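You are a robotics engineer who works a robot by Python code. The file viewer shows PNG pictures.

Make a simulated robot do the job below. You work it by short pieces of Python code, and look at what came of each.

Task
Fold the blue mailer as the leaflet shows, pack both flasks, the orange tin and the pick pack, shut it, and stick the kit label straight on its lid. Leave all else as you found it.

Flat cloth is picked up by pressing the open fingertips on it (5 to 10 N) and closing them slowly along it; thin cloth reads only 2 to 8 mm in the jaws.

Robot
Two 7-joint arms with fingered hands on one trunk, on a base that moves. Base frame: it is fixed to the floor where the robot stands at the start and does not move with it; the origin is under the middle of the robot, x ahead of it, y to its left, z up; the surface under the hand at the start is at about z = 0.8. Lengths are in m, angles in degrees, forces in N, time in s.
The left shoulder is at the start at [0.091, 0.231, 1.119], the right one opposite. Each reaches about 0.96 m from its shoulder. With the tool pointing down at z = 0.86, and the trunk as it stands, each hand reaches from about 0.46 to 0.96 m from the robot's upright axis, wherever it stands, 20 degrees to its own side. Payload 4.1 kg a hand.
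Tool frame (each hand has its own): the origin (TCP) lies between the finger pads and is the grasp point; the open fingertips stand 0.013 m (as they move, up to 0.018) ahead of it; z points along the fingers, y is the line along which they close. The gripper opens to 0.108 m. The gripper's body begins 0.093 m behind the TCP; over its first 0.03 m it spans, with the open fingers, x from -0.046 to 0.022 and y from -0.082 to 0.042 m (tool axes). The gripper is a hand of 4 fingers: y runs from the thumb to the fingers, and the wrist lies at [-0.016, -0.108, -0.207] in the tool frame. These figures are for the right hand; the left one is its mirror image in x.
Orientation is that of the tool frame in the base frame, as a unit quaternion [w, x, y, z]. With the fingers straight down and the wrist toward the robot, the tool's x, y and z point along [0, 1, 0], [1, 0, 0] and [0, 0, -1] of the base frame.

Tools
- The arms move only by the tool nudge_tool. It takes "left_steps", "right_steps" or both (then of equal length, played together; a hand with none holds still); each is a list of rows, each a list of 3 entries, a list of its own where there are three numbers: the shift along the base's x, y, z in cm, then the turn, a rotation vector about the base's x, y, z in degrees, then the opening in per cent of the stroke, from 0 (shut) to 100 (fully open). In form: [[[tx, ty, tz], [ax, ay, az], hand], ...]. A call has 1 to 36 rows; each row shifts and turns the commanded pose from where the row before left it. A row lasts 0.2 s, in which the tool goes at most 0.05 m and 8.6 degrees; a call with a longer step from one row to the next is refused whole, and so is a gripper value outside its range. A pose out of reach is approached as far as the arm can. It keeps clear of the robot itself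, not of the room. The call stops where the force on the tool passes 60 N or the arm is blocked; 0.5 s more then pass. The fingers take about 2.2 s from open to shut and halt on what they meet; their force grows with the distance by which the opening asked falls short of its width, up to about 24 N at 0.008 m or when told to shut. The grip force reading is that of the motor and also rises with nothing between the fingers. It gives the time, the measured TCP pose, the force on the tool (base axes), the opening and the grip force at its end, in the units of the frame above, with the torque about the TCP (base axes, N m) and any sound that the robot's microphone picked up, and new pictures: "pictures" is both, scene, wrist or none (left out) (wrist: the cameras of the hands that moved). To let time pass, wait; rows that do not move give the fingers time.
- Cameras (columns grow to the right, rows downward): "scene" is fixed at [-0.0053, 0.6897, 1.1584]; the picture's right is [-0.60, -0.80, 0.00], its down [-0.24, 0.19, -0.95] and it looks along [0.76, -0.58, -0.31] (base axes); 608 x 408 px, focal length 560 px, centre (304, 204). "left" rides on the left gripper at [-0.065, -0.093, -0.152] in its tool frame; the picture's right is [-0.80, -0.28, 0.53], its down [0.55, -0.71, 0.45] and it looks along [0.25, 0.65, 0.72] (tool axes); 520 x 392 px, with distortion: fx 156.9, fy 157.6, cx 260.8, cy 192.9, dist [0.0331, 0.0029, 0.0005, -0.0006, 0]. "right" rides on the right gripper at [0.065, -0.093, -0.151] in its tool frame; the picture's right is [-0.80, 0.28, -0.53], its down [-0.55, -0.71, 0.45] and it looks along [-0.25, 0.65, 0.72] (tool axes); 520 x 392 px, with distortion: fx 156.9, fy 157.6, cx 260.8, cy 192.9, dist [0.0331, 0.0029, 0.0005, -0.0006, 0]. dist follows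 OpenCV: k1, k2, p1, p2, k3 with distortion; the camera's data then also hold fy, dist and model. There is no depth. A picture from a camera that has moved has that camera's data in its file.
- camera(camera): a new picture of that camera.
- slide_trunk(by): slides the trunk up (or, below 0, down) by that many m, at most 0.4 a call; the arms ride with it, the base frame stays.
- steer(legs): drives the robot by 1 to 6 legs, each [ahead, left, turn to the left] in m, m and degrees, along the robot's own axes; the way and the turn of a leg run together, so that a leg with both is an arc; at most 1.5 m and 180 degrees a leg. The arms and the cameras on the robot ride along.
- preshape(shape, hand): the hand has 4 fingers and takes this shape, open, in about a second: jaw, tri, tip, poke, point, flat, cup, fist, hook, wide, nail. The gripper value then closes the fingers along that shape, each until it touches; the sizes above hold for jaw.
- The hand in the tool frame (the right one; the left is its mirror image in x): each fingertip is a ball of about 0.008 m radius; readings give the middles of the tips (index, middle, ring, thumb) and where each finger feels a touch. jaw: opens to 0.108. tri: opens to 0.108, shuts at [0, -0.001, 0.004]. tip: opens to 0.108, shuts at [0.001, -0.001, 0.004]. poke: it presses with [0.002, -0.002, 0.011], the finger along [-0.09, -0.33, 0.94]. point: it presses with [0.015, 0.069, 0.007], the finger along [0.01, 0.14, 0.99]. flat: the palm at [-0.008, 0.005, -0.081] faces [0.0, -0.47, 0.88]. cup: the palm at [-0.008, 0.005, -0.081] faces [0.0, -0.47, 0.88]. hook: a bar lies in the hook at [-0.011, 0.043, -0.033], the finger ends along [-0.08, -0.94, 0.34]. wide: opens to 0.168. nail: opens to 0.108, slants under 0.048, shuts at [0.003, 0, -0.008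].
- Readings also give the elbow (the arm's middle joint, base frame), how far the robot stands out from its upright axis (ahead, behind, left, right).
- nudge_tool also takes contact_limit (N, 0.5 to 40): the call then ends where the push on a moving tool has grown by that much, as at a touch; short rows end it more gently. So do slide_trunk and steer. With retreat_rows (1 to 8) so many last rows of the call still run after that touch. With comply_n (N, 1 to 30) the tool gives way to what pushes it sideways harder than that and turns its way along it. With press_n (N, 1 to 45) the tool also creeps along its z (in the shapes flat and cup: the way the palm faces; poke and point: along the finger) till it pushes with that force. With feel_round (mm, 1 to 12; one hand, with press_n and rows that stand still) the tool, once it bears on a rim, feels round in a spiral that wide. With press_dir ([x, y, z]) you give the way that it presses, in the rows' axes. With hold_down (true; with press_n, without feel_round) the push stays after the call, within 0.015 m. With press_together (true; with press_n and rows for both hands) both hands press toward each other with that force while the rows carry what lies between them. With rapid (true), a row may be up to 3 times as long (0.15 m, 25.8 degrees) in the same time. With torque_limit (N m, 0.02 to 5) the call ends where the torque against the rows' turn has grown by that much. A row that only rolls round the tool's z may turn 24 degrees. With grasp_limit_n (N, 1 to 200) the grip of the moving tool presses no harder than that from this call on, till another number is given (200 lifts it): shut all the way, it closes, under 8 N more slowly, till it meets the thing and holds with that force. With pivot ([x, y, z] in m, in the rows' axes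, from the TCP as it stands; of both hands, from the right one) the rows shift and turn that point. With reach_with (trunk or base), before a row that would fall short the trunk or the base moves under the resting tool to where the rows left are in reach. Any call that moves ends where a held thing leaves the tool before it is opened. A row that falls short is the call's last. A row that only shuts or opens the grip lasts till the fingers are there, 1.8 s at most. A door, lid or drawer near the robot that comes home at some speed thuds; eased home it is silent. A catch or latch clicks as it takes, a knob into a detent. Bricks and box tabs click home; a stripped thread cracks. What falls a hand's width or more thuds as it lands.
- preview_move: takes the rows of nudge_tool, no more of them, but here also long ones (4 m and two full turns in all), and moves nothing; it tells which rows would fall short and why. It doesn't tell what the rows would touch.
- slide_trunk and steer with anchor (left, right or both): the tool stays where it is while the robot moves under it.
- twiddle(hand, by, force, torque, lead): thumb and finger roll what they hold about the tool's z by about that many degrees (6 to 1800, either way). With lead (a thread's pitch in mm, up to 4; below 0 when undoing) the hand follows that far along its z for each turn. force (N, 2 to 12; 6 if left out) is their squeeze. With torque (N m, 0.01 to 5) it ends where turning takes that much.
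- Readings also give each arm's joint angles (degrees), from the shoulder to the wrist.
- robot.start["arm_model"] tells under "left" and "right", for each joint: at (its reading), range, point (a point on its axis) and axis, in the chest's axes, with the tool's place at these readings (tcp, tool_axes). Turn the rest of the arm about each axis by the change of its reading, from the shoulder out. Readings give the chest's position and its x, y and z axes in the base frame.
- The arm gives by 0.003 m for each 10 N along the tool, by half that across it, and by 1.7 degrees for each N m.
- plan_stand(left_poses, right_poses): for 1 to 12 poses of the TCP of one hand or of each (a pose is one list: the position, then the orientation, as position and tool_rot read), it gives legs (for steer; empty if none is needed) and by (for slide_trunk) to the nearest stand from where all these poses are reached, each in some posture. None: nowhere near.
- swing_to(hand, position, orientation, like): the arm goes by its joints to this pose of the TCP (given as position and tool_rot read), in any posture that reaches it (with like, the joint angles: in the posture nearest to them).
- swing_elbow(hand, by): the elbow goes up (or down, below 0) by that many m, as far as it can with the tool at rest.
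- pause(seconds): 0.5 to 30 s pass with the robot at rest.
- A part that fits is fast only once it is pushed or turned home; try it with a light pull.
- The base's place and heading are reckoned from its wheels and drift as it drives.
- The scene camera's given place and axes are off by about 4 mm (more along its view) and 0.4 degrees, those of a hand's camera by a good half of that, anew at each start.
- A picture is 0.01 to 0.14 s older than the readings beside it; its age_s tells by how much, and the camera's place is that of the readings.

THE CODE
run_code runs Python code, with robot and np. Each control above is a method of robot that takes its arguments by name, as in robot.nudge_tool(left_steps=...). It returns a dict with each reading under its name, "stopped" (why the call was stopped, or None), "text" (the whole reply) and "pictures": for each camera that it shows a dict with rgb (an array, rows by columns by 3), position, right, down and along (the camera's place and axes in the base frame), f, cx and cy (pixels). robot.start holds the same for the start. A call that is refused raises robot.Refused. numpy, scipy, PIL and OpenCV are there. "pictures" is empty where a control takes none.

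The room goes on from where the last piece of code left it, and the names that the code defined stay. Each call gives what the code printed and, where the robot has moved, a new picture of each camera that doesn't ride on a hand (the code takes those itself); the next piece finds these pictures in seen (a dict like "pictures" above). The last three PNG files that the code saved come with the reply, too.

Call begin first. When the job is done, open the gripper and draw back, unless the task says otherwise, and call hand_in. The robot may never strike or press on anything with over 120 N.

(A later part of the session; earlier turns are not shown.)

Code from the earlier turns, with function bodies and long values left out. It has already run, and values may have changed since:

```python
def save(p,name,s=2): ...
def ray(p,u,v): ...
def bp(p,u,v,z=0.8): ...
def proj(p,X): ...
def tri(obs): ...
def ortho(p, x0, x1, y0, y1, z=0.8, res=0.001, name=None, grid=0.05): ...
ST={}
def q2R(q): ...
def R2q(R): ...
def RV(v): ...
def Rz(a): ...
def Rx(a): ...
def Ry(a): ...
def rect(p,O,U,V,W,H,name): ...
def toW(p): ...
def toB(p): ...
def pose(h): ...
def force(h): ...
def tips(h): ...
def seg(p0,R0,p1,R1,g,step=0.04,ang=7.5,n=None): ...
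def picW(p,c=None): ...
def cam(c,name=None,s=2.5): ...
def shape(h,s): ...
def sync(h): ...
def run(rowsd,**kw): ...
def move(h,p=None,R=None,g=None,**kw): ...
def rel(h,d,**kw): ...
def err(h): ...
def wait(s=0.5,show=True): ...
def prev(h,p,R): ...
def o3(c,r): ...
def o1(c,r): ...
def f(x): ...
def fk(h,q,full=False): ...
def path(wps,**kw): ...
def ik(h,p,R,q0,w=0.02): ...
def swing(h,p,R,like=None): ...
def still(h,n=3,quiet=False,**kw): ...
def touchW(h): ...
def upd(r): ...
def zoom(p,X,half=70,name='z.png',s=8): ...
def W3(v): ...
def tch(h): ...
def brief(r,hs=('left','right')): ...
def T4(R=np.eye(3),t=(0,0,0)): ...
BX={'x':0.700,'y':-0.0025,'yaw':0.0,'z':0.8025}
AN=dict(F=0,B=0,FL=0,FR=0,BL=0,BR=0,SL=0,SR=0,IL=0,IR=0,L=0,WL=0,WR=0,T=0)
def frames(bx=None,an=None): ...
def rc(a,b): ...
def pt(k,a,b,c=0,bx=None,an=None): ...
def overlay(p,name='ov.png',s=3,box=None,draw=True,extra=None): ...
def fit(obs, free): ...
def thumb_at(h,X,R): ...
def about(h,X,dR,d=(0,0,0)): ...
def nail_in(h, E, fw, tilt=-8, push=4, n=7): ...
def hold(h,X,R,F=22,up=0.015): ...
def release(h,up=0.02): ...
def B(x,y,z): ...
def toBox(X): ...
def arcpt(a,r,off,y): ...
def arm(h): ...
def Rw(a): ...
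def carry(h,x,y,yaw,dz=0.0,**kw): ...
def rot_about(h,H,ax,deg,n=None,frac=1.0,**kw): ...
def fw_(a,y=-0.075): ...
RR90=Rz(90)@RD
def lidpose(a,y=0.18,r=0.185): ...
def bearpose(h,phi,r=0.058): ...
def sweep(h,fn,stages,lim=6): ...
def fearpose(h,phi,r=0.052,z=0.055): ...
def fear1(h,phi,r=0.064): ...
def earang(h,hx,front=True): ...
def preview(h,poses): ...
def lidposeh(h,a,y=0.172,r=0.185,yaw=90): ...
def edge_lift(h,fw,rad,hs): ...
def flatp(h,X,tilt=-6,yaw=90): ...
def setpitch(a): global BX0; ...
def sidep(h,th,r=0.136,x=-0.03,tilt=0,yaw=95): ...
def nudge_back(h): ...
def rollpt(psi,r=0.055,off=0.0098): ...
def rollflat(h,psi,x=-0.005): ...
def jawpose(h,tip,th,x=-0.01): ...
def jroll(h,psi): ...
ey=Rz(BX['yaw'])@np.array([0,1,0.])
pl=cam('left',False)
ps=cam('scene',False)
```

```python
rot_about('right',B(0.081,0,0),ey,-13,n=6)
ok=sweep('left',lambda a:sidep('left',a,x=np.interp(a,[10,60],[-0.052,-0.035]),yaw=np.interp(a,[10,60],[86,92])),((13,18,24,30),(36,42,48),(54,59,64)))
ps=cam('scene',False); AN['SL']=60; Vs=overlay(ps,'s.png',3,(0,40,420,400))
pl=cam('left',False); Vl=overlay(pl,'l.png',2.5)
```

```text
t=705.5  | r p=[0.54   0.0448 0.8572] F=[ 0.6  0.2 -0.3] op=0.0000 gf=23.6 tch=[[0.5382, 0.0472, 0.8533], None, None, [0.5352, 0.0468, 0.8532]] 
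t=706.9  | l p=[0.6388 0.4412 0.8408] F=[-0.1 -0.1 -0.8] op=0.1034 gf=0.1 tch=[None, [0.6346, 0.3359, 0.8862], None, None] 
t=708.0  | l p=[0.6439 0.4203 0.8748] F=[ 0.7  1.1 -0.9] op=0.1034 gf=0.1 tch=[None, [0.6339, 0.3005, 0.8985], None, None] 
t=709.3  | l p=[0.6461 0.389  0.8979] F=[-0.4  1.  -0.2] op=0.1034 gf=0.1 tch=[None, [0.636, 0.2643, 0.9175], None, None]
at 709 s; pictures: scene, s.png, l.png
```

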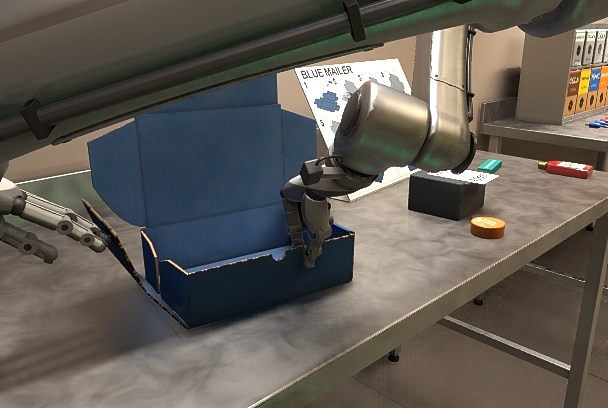

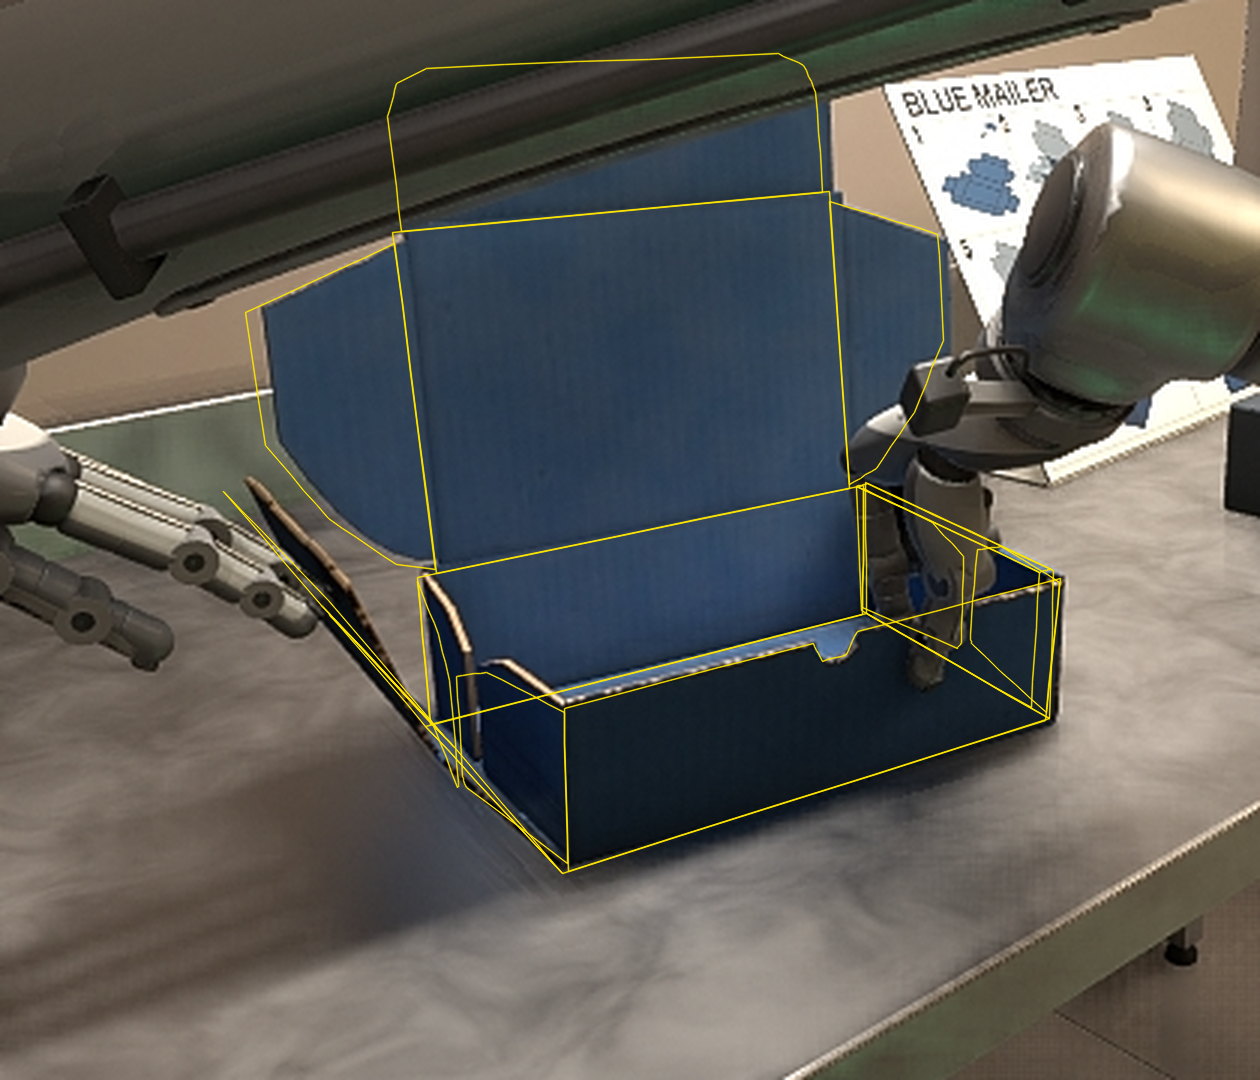

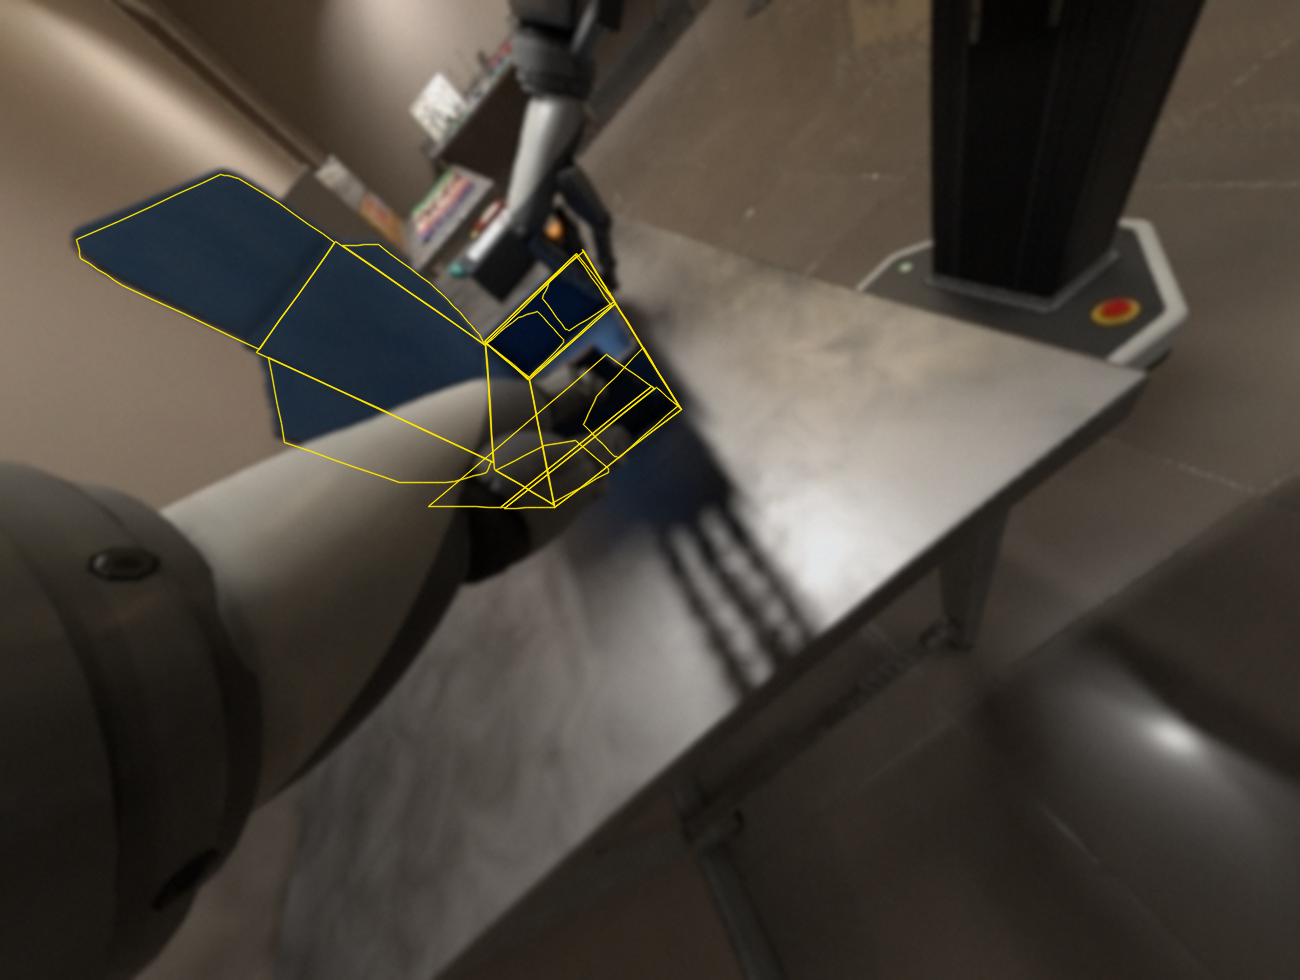

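```python
path({'left':[sidep('left',a,x=-0.035,yaw=92) for a in (56,48,40,32)]})
move('right',None,None,40); still('right',2,quiet=True)
rel('right',[0,0,0.08],quiet=True)
shape('right','poke')
RRb=Rz(BX['yaw'])@RR90
preview('right',[(B(-0.04,-0.04,0.15),RRb),(B(-0.015,-0.035,0.02),RRb)])
move('right',B(-0.04,-0.04,0.15),RRb)
print(ST['right_joint angles'],ST['right_elbow'])
ps=cam('scene',False); AN['SL']=35; Vs=overlay(ps,'s.png',3,(0,40,420,400))
```

```text
t=710.8  | l p=[0.6549 0.4382 0.8449] F=[-0.1  0.2 -0.6] op=0.1034 gf=0.1 
t=712.6  | r p=[0.5419 0.0448 0.8576] F=[-0.  -0.1 -0.2] op=0.0445 gf=0.2 
t=715.6  | r p=[0.5406 0.0437 0.9341] F=[-0.4 -0.  -0.4] op=0.0000 gf=0.1 
[[ 0.0019  0.0039  0.0049]
 [-0.009  -0.0027 -0.0447]
 [-0.0266 -0.0073 -0.0566]
 [ 0.0059 -0.002  -0.0424]]
every row is in reach
right fingertips at the last pose, as now bent (base frame): [[0.615, 0.289, 0.814], [0.626, 0.281, 0.864], [0.643, 0.277, 0.875], [0.611, 0.283, 0.862]]
t=718.8  | r p=[0.5861 0.0447 0.9481] F=[ 0.8 -1.   0.1] op=0.0000 gf=0.1 
[108.9, 34.1, -132.0, 100.9, 20.5, 8.5, 80.8] [0.498, -0.0648, 1.3808]
at 719 s; pictures: scene, s.png
```

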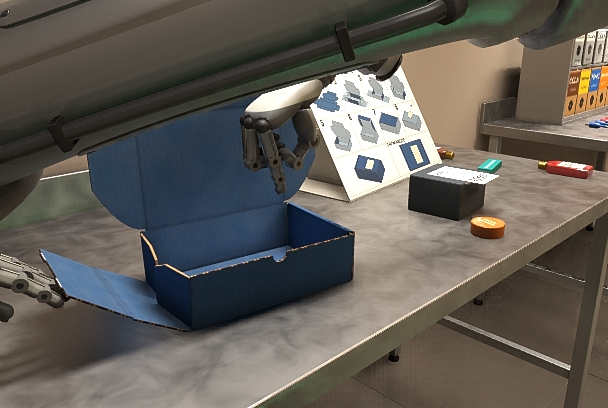

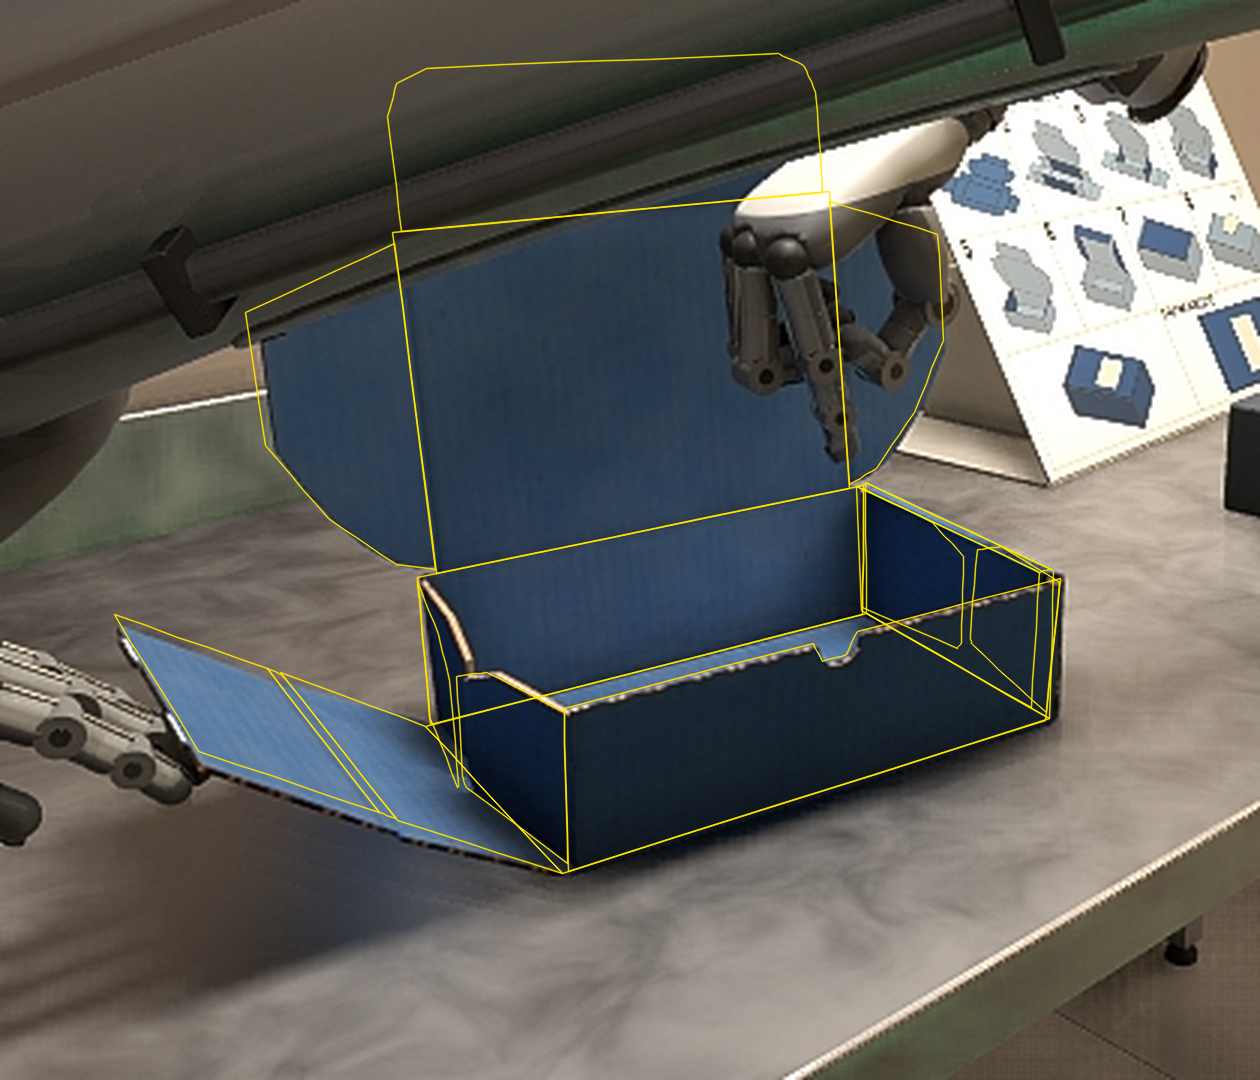

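```python
hold('right',B(-0.015,-0.035,0),RRb,F=16)
print(ST['right_joint angles'])
ps=cam('scene',False); Vs=overlay(ps,'s.png',3,(0,40,420,400),draw=False)
pr=cam('right',False); Vr=overlay(pr,'r.png',5,(160,90,400,290),draw=True)
```

```text
t=723.5  | r p=[0.6108 0.0428 0.8135] F=[-1.9  2.8 14.3] op=0.0000 gf=0.1 tch=[[0.6061, 0.0468, 0.8017], None, None, None] 
[90.9, 27.3, -129.0, 85.1, 19.5, 8.4, 73.0]
at 723 s; pictures: scene, s.png, r.png
```

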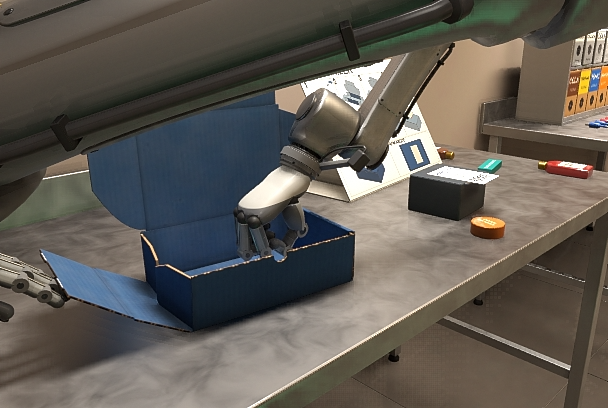

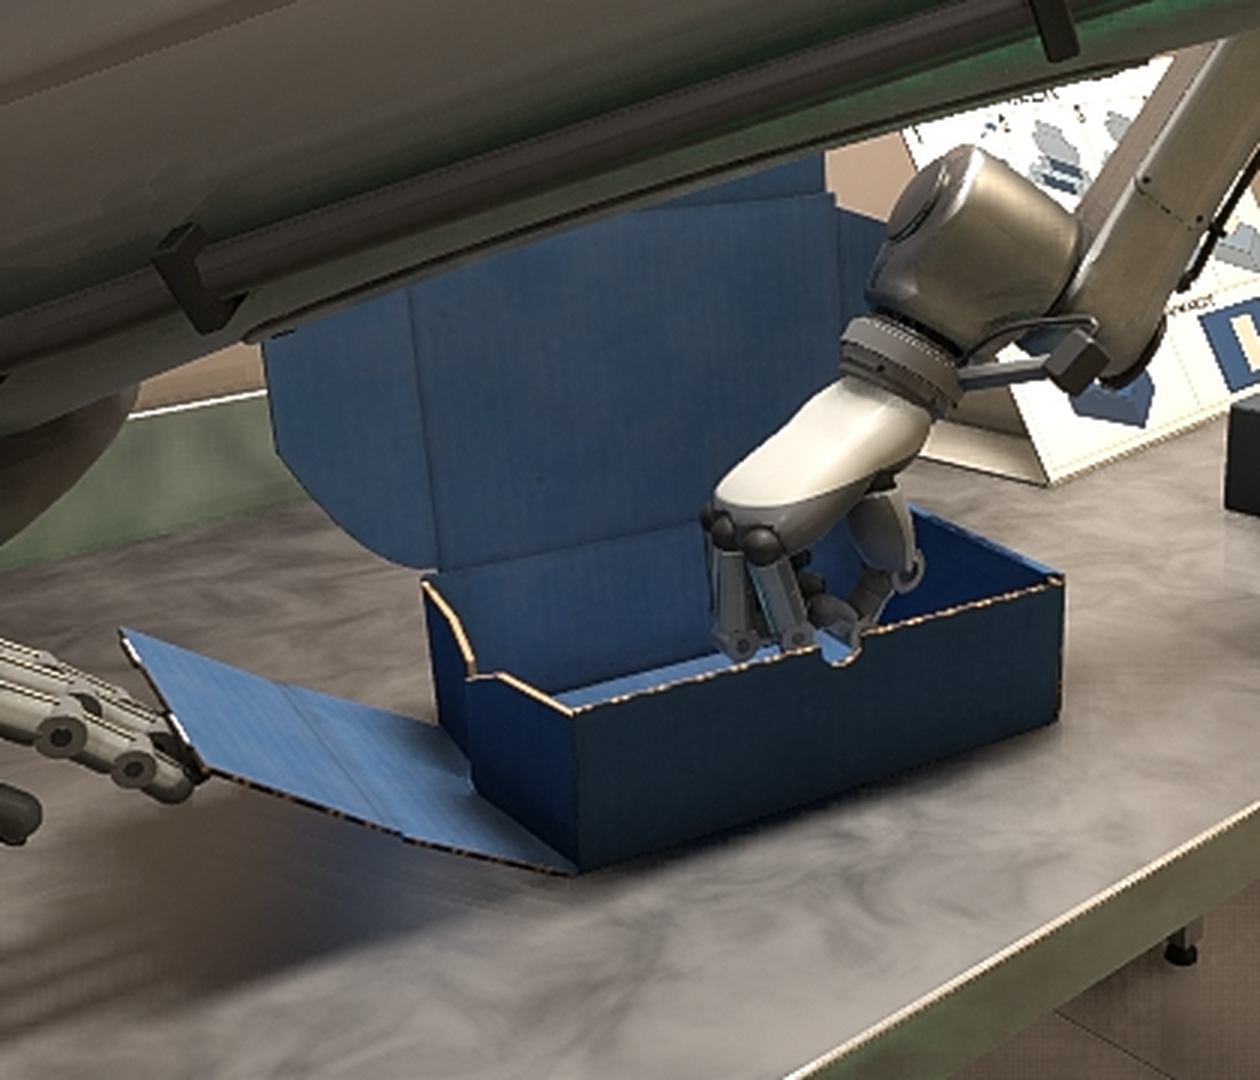

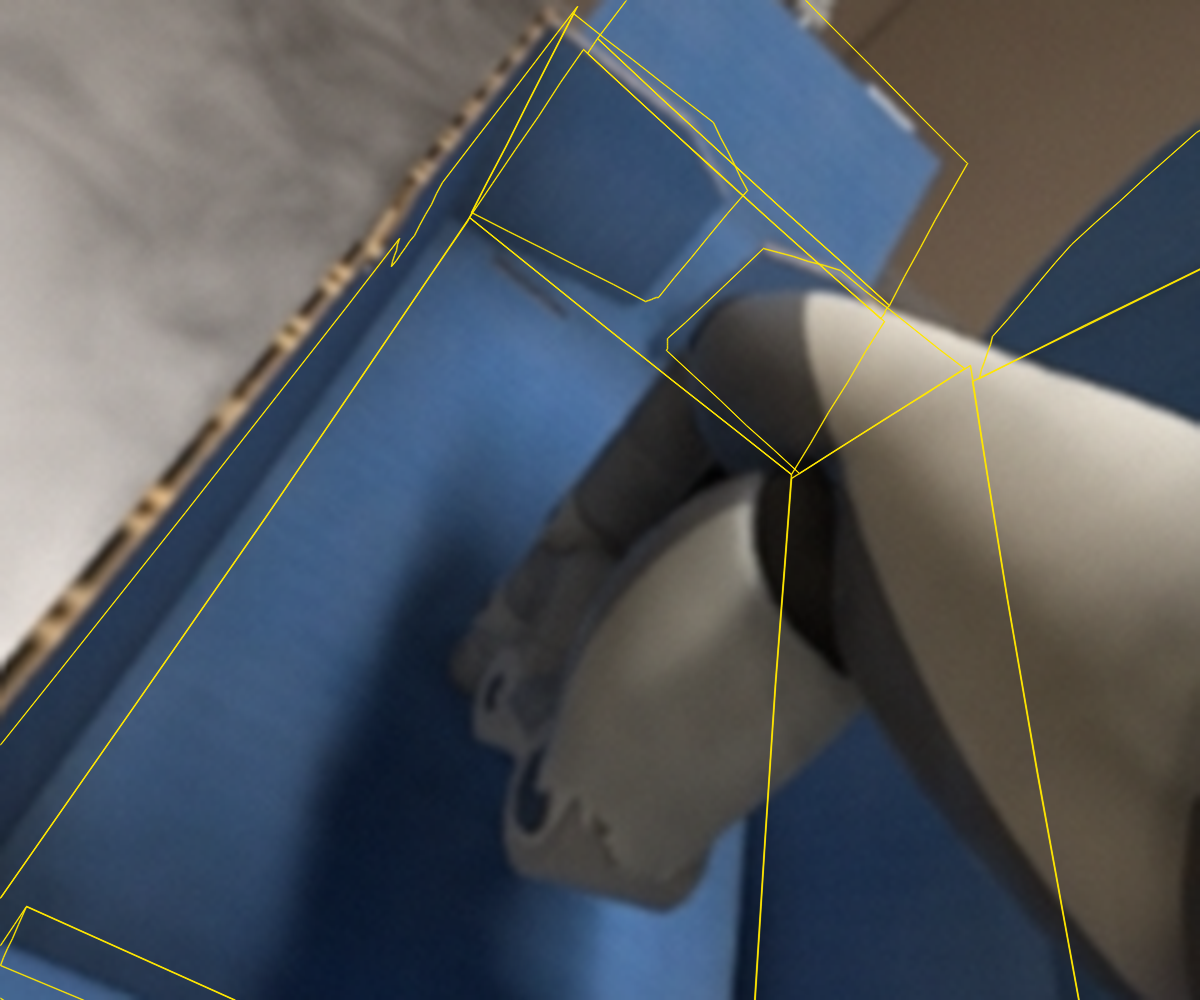

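```python
fit([(Vs,'base',-0.081,0.1255,576,872),(Vs,'base',-0.081,-0.1255,1057,720),(Vs,'F',0.076,-0.123,574,713),(Vs,'F',0.076,0.123,1063,579),(Vs,'B',0.076,0.123,424,579),(Vs,'L',0.158,-0.114,833,195),(Vs,'SL',0.0765,0.081,404,838),(Vs,'IL',0.071,0.079,204,768),(Vs,'IL',0.071,-0.079,121,631)],['x','y','yaw','F','B','L','SL'])
ex=Rz(BX['yaw'])@np.array([1,0,0.]); ey=Rz(BX['yaw'])@np.array([0,1,0.])
ok=sweep('left',lambda a:sidep('left',a,x=np.interp(a,[35,70],[-0.035,-0.02]),yaw=92),((38,46,54,62),(68,74,80),(84,88)))
ps=cam('scene',False); AN['SL']=88; Vs=overlay(ps,'s.png',3,(0,40,420,400))
pr=cam('right',False); Vr=overlay(pr,'r.png',5,(160,40,400,240),draw=True)
```

```text
{'x': 629.3, 'y': 73.5, 'yaw': -9.8, 'F': 85.5, 'B': 90.8, 'L': -7.7, 'SL': 33.0} res [-0.8  1.7  0.6  0.1 -0.1 -1.5  1.5 -0.3  0.3  0.1 -0.  -1.   0.7 -2.5  0.4  1.7 -2.3 -1.4]
t=725.5  | l p=[0.6526 0.3906 0.8951] F=[-0.1  0.5 -0.4] op=0.1034 gf=0.0 tch=[None, [0.6429, 0.2661, 0.9159], None, None] 
t=726.6  | l p=[0.6486 0.3498 0.9121] F=[-0.   1.2  0.6] op=0.1034 gf=0.0 tch=[None, [0.6412, 0.2268, 0.9311], None, None] 
t=727.3  | l p=[0.648  0.332  0.9178] F=[ 0.1  0.2 -0.9] op=0.1034 gf=0.0 tch=[None, [0.6382, 0.207, 0.938], None, None]
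at 727 s; pictures: scene, s.png, r.png
```

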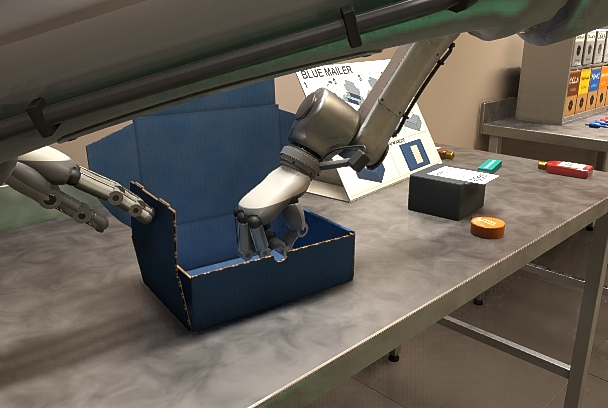

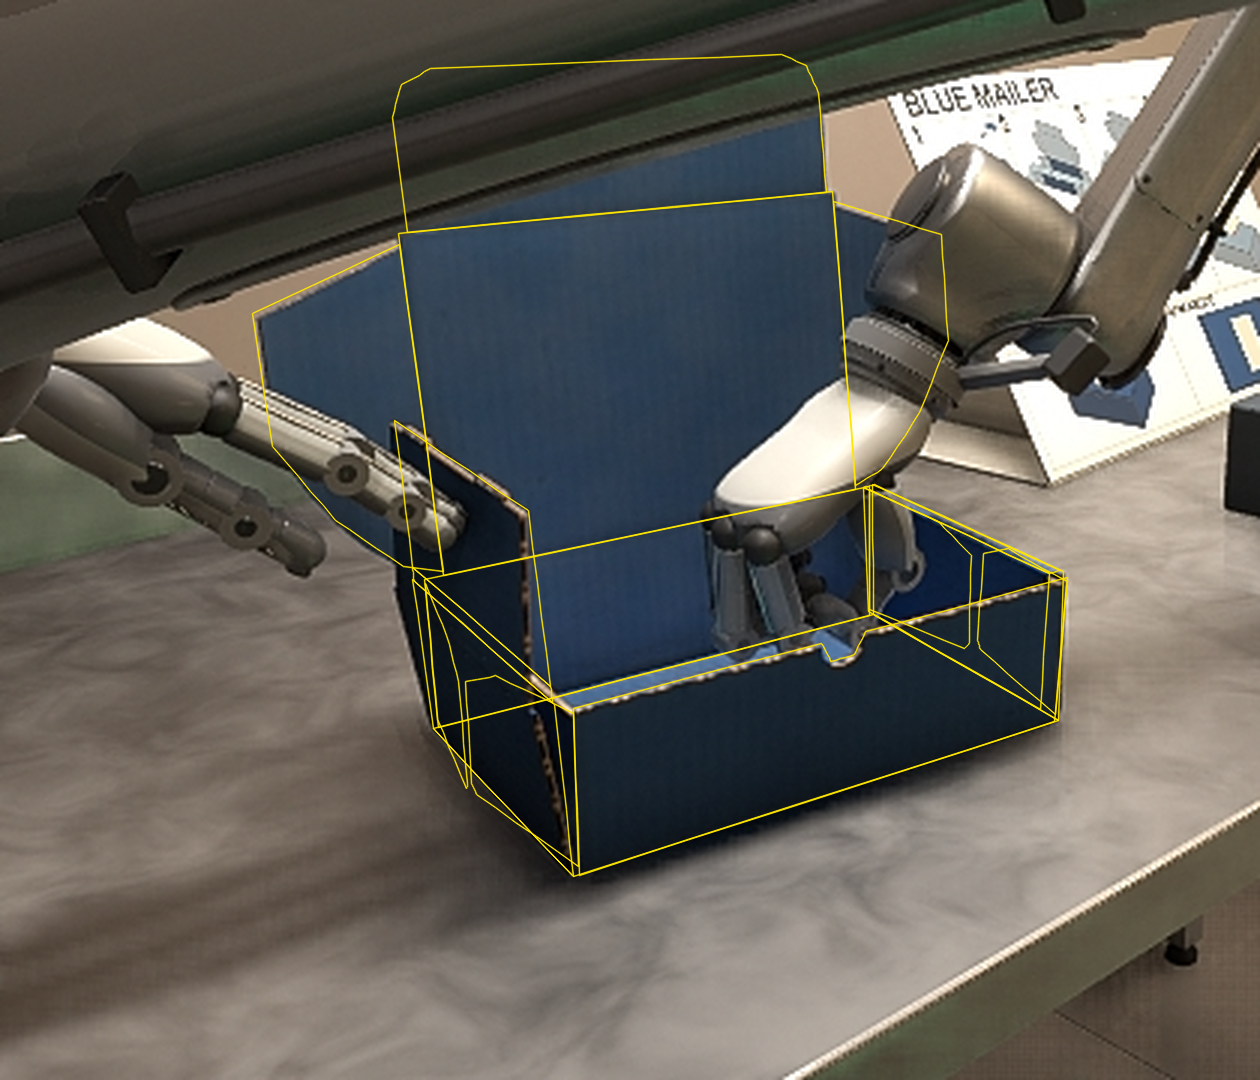

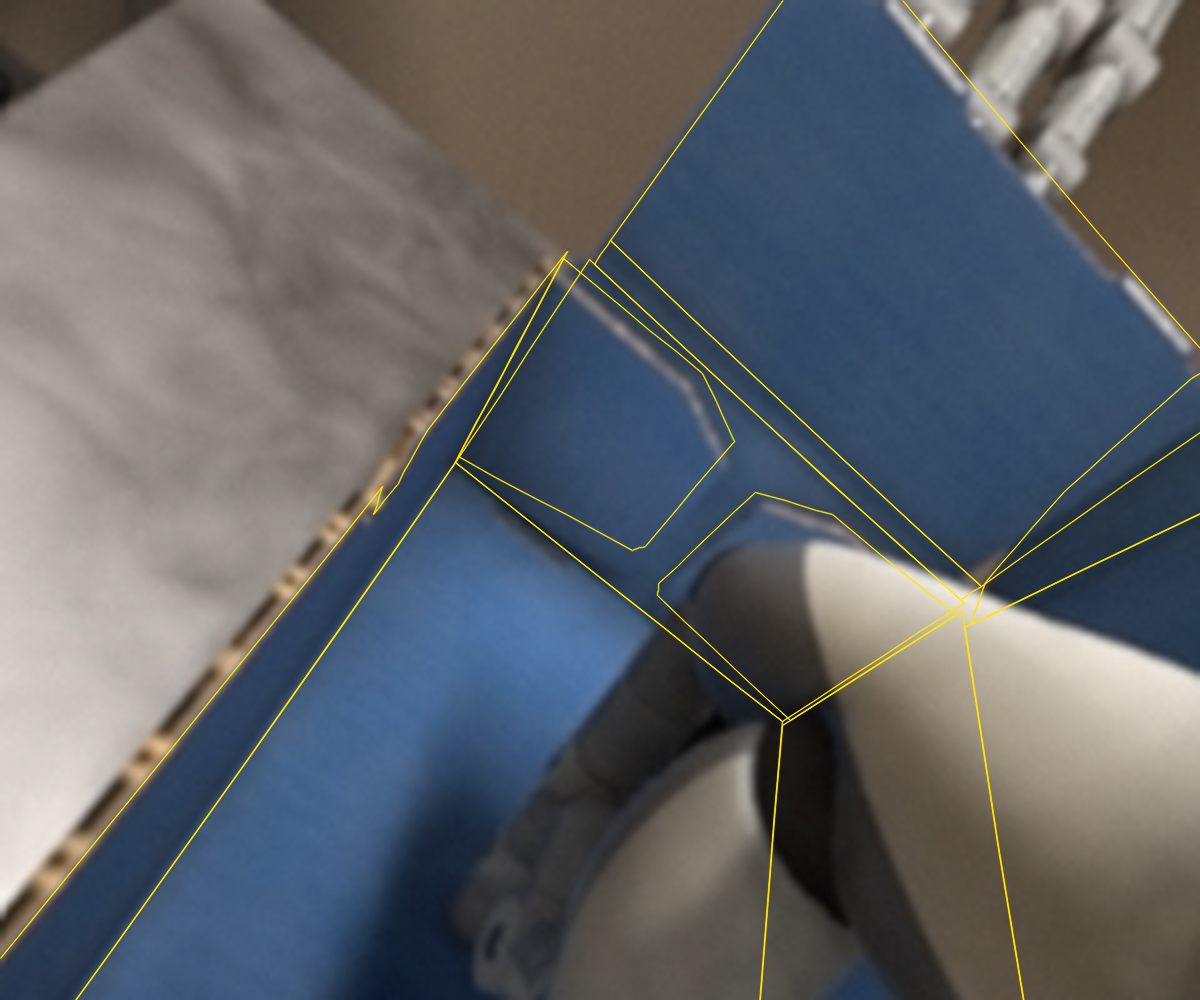

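```python
ok=sweep('left',lambda a:sidep('left',a,x=-0.015,yaw=92),((92,),))
ok=ok and sweep('left',lambda a:rollflat('left',a),((20,30),(40,50),(60,70),(80,90),(100,)),lim=8)
ps=cam('scene',False); AN['SL']=90;AN['IL']=100; Vs=overlay(ps,'s.png',3,(0,40,420,400))
pr=cam('right',False); Vr=overlay(pr,'r.png',5,(160,40,400,240),draw=False)
```

```text
t=728.0  | l p=[0.6496 0.3222 0.918 ] F=[0.7 0.2 0.2] op=0.1034 gf=0.1 tch=[None, [0.6401, 0.198, 0.9387], None, None] 
t=728.9  | l p=[0.6526 0.2936 0.9155] F=[-0.9  1.3  0.6] op=0.1034 gf=0.0 tch=[None, [0.6442, 0.1712, 0.9357], None, None] 
t=729.8  | l p=[0.6522 0.2755 0.9147] F=[-0.6  1.   2.5] op=0.1034 gf=0.0 tch=[None, [0.6411, 0.1481, 0.9296], None, None] 
t=730.7  | l p=[0.6485 0.261  0.9083] F=[0.6 0.1 2.5] op=0.1034 gf=0.0 tch=[None, [0.6352, 0.1377, 0.913], None, None] 
t=731.7  | l p=[0.6481 0.2541 0.8972] F=[-0.5 -0.8  3.9] op=0.1034 gf=0.0 tch=[None, [0.6345, 0.1364, 0.8899], None, None] 
t=732.4  | l p=[0.6475 0.2517 0.8913] F=[-0.2 -0.8  2.9] op=0.1034 gf=0.0 tch=[None, [0.6338, 0.1352, 0.8789], None, None]
at 733 s; pictures: scene, s.png, r.png
```

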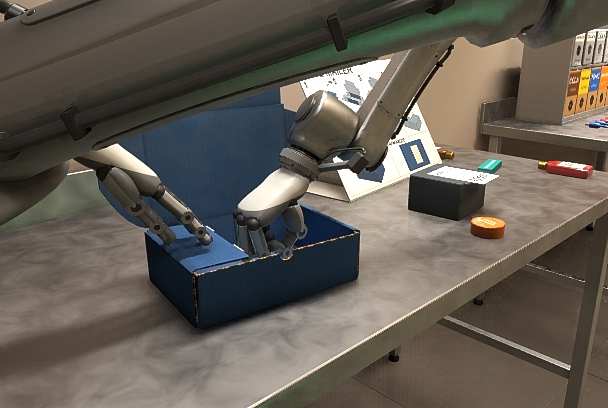

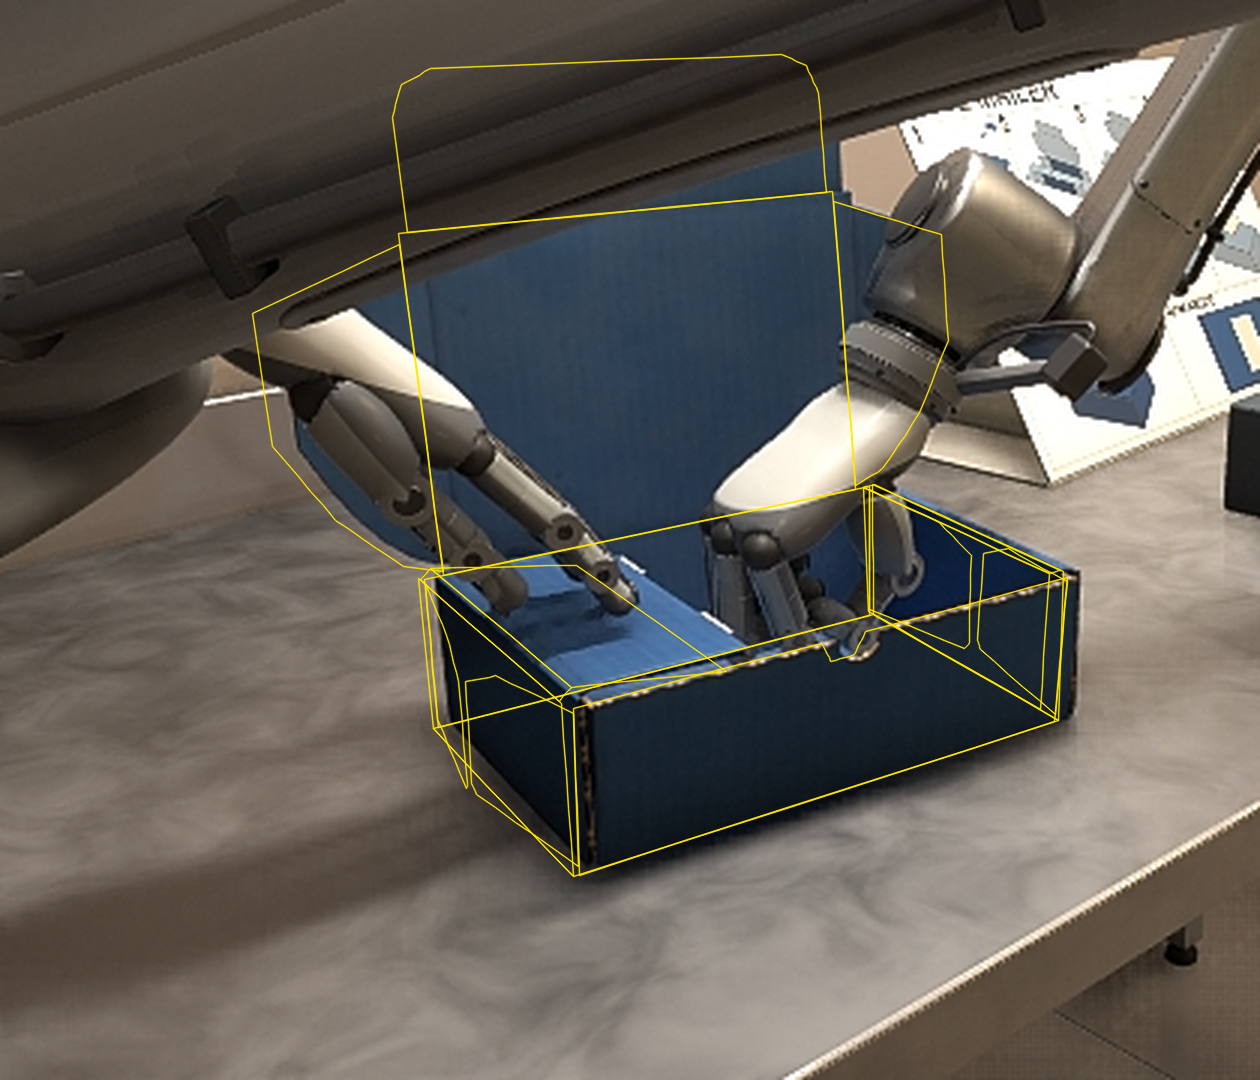

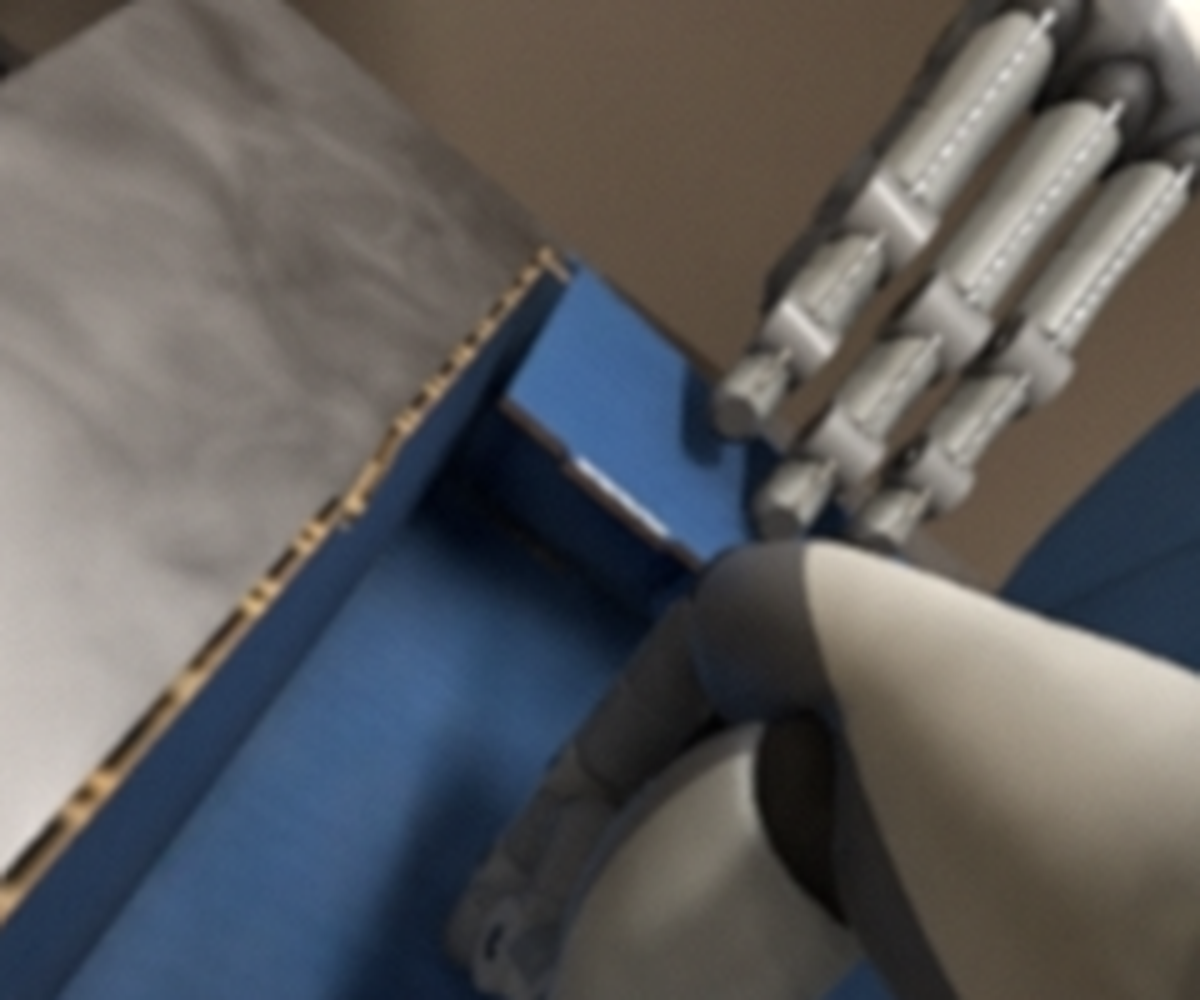

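```python
print(ST.get('right_still pressing with'),force('right'))
path({'left':[rollflat('left',a) for a in (85,70,55,40,25)]})
rel('left',ey*0.04+np.array([0,0,0.03]))
ps=cam('scene',False); Vs=overlay(ps,'s.png',3,(0,40,420,400),draw=False)
```

```text
16 [ 0.8615  6.5435 15.8   ]
t=734.1  | l p=[0.6554 0.2984 0.9197] F=[ 0.4  0.5 -0.6] op=0.1034 gf=0.0 
t=735.0  | l p=[0.6625 0.3371 0.9498] F=[-0.  -0.3 -0.5] op=0.1034 gf=0.1
at 735 s; pictures: scene, s.png
```

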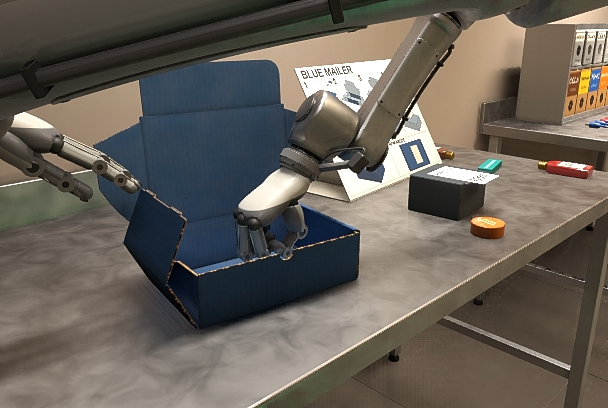

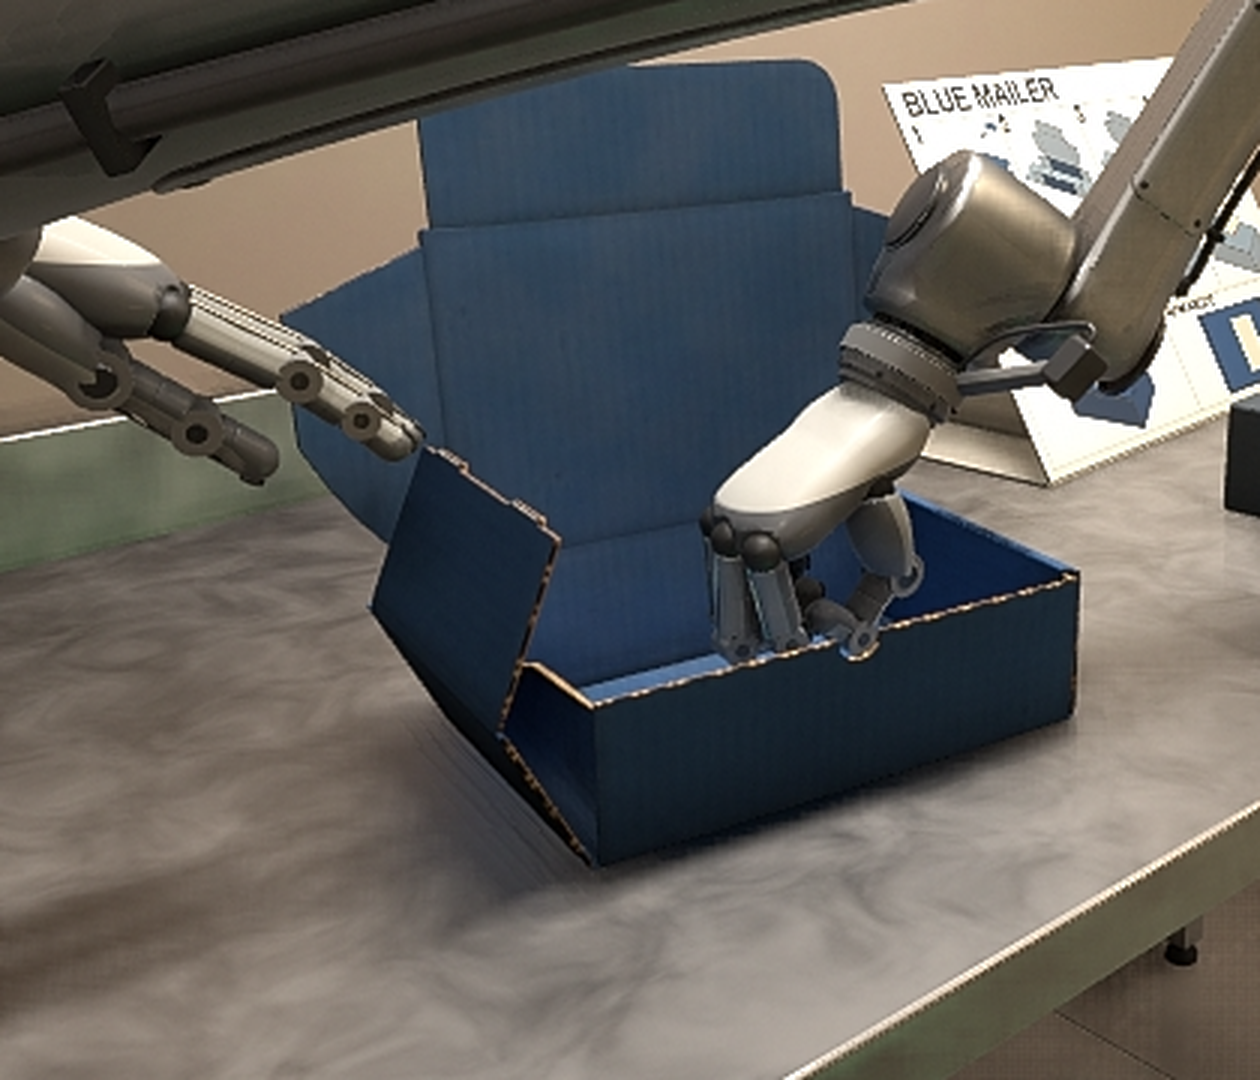

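```python
release('right',0.005)
ps=cam('scene',False); Vs2=overlay(ps,'s.png',3,(0,40,420,400),draw=False)
fit([(Vs,'base',-0.081,0.1255,597,865),(Vs,'base',-0.081,-0.1255,1072,715),(Vs,'F',0.076,-0.123,595,707),(Vs,'F',0.076,0.123,1079,573),(Vs,'L',0.158,-0.114,850,193),(Vs,'L',0.158,0.114,420,232),(Vs,'SL',0.0765,0.081,502,741),(Vs,'SL',0.0765,-0.081,371,610),(Vs,'IL',0.071,0.079,558,540),(Vs,'IL',0.071,-0.079,426,449)],['x','y','yaw','F','L','SL','IL'])
ex=Rz(BX['yaw'])@np.array([1,0,0.]); ey=Rz(BX['yaw'])@np.array([0,1,0.])
def hold(h,X,R,F=16,up=0.010):
    move(h,[X[0],X[1],0.803+0.011+up],R,quiet=True)
    move(h,[X[0],X[1],0.805],R,contact_limit=3,step=0.004,quiet=True)
    still(h,6,press_n=F,hold_down=True,press_dir=[0,0,-1])
hold('right',B(-0.015,-0.035,0),RRb,F=16)
shape('left','jaw')
ps=cam('scene',False); Vs=overlay(ps,'s.png',3,(0,40,420,400))
```

```text
{'x': 627.7, 'y': 63.9, 'yaw': -10.0, 'F': 86.0, 'L': -7.6, 'SL': 63.6, 'IL': 51.8} res [-0.7  1.5  0.8  0.2  0.1 -1.8  1.2  0.2 -0.1 -0.8  0.1 -0.4 -0.1 -1.1 -1.1 -1.5  1.4  1.6 -1.8 -0.9]
t=739.5  | r p=[0.6092 0.0338 0.8154] F=[-0.4  0.2 14.2] op=0.0000 gf=0.0 tch=[[0.6042, 0.0366, 0.8046], None, None, None] 
t=740.4  | l p=[0.662  0.3362 0.9496] F=[-1.  -0.1 -0.5] op=0.1043 gf=0.0 
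[[-0.0093  0.0646  0.0019]
 [ 0.0097  0.0667  0.0035]
 [ 0.0278  0.0652 -0.0015]
 [ 0.0062 -0.0538  0.0042]]
at 740 s; pictures: scene, s.png
```

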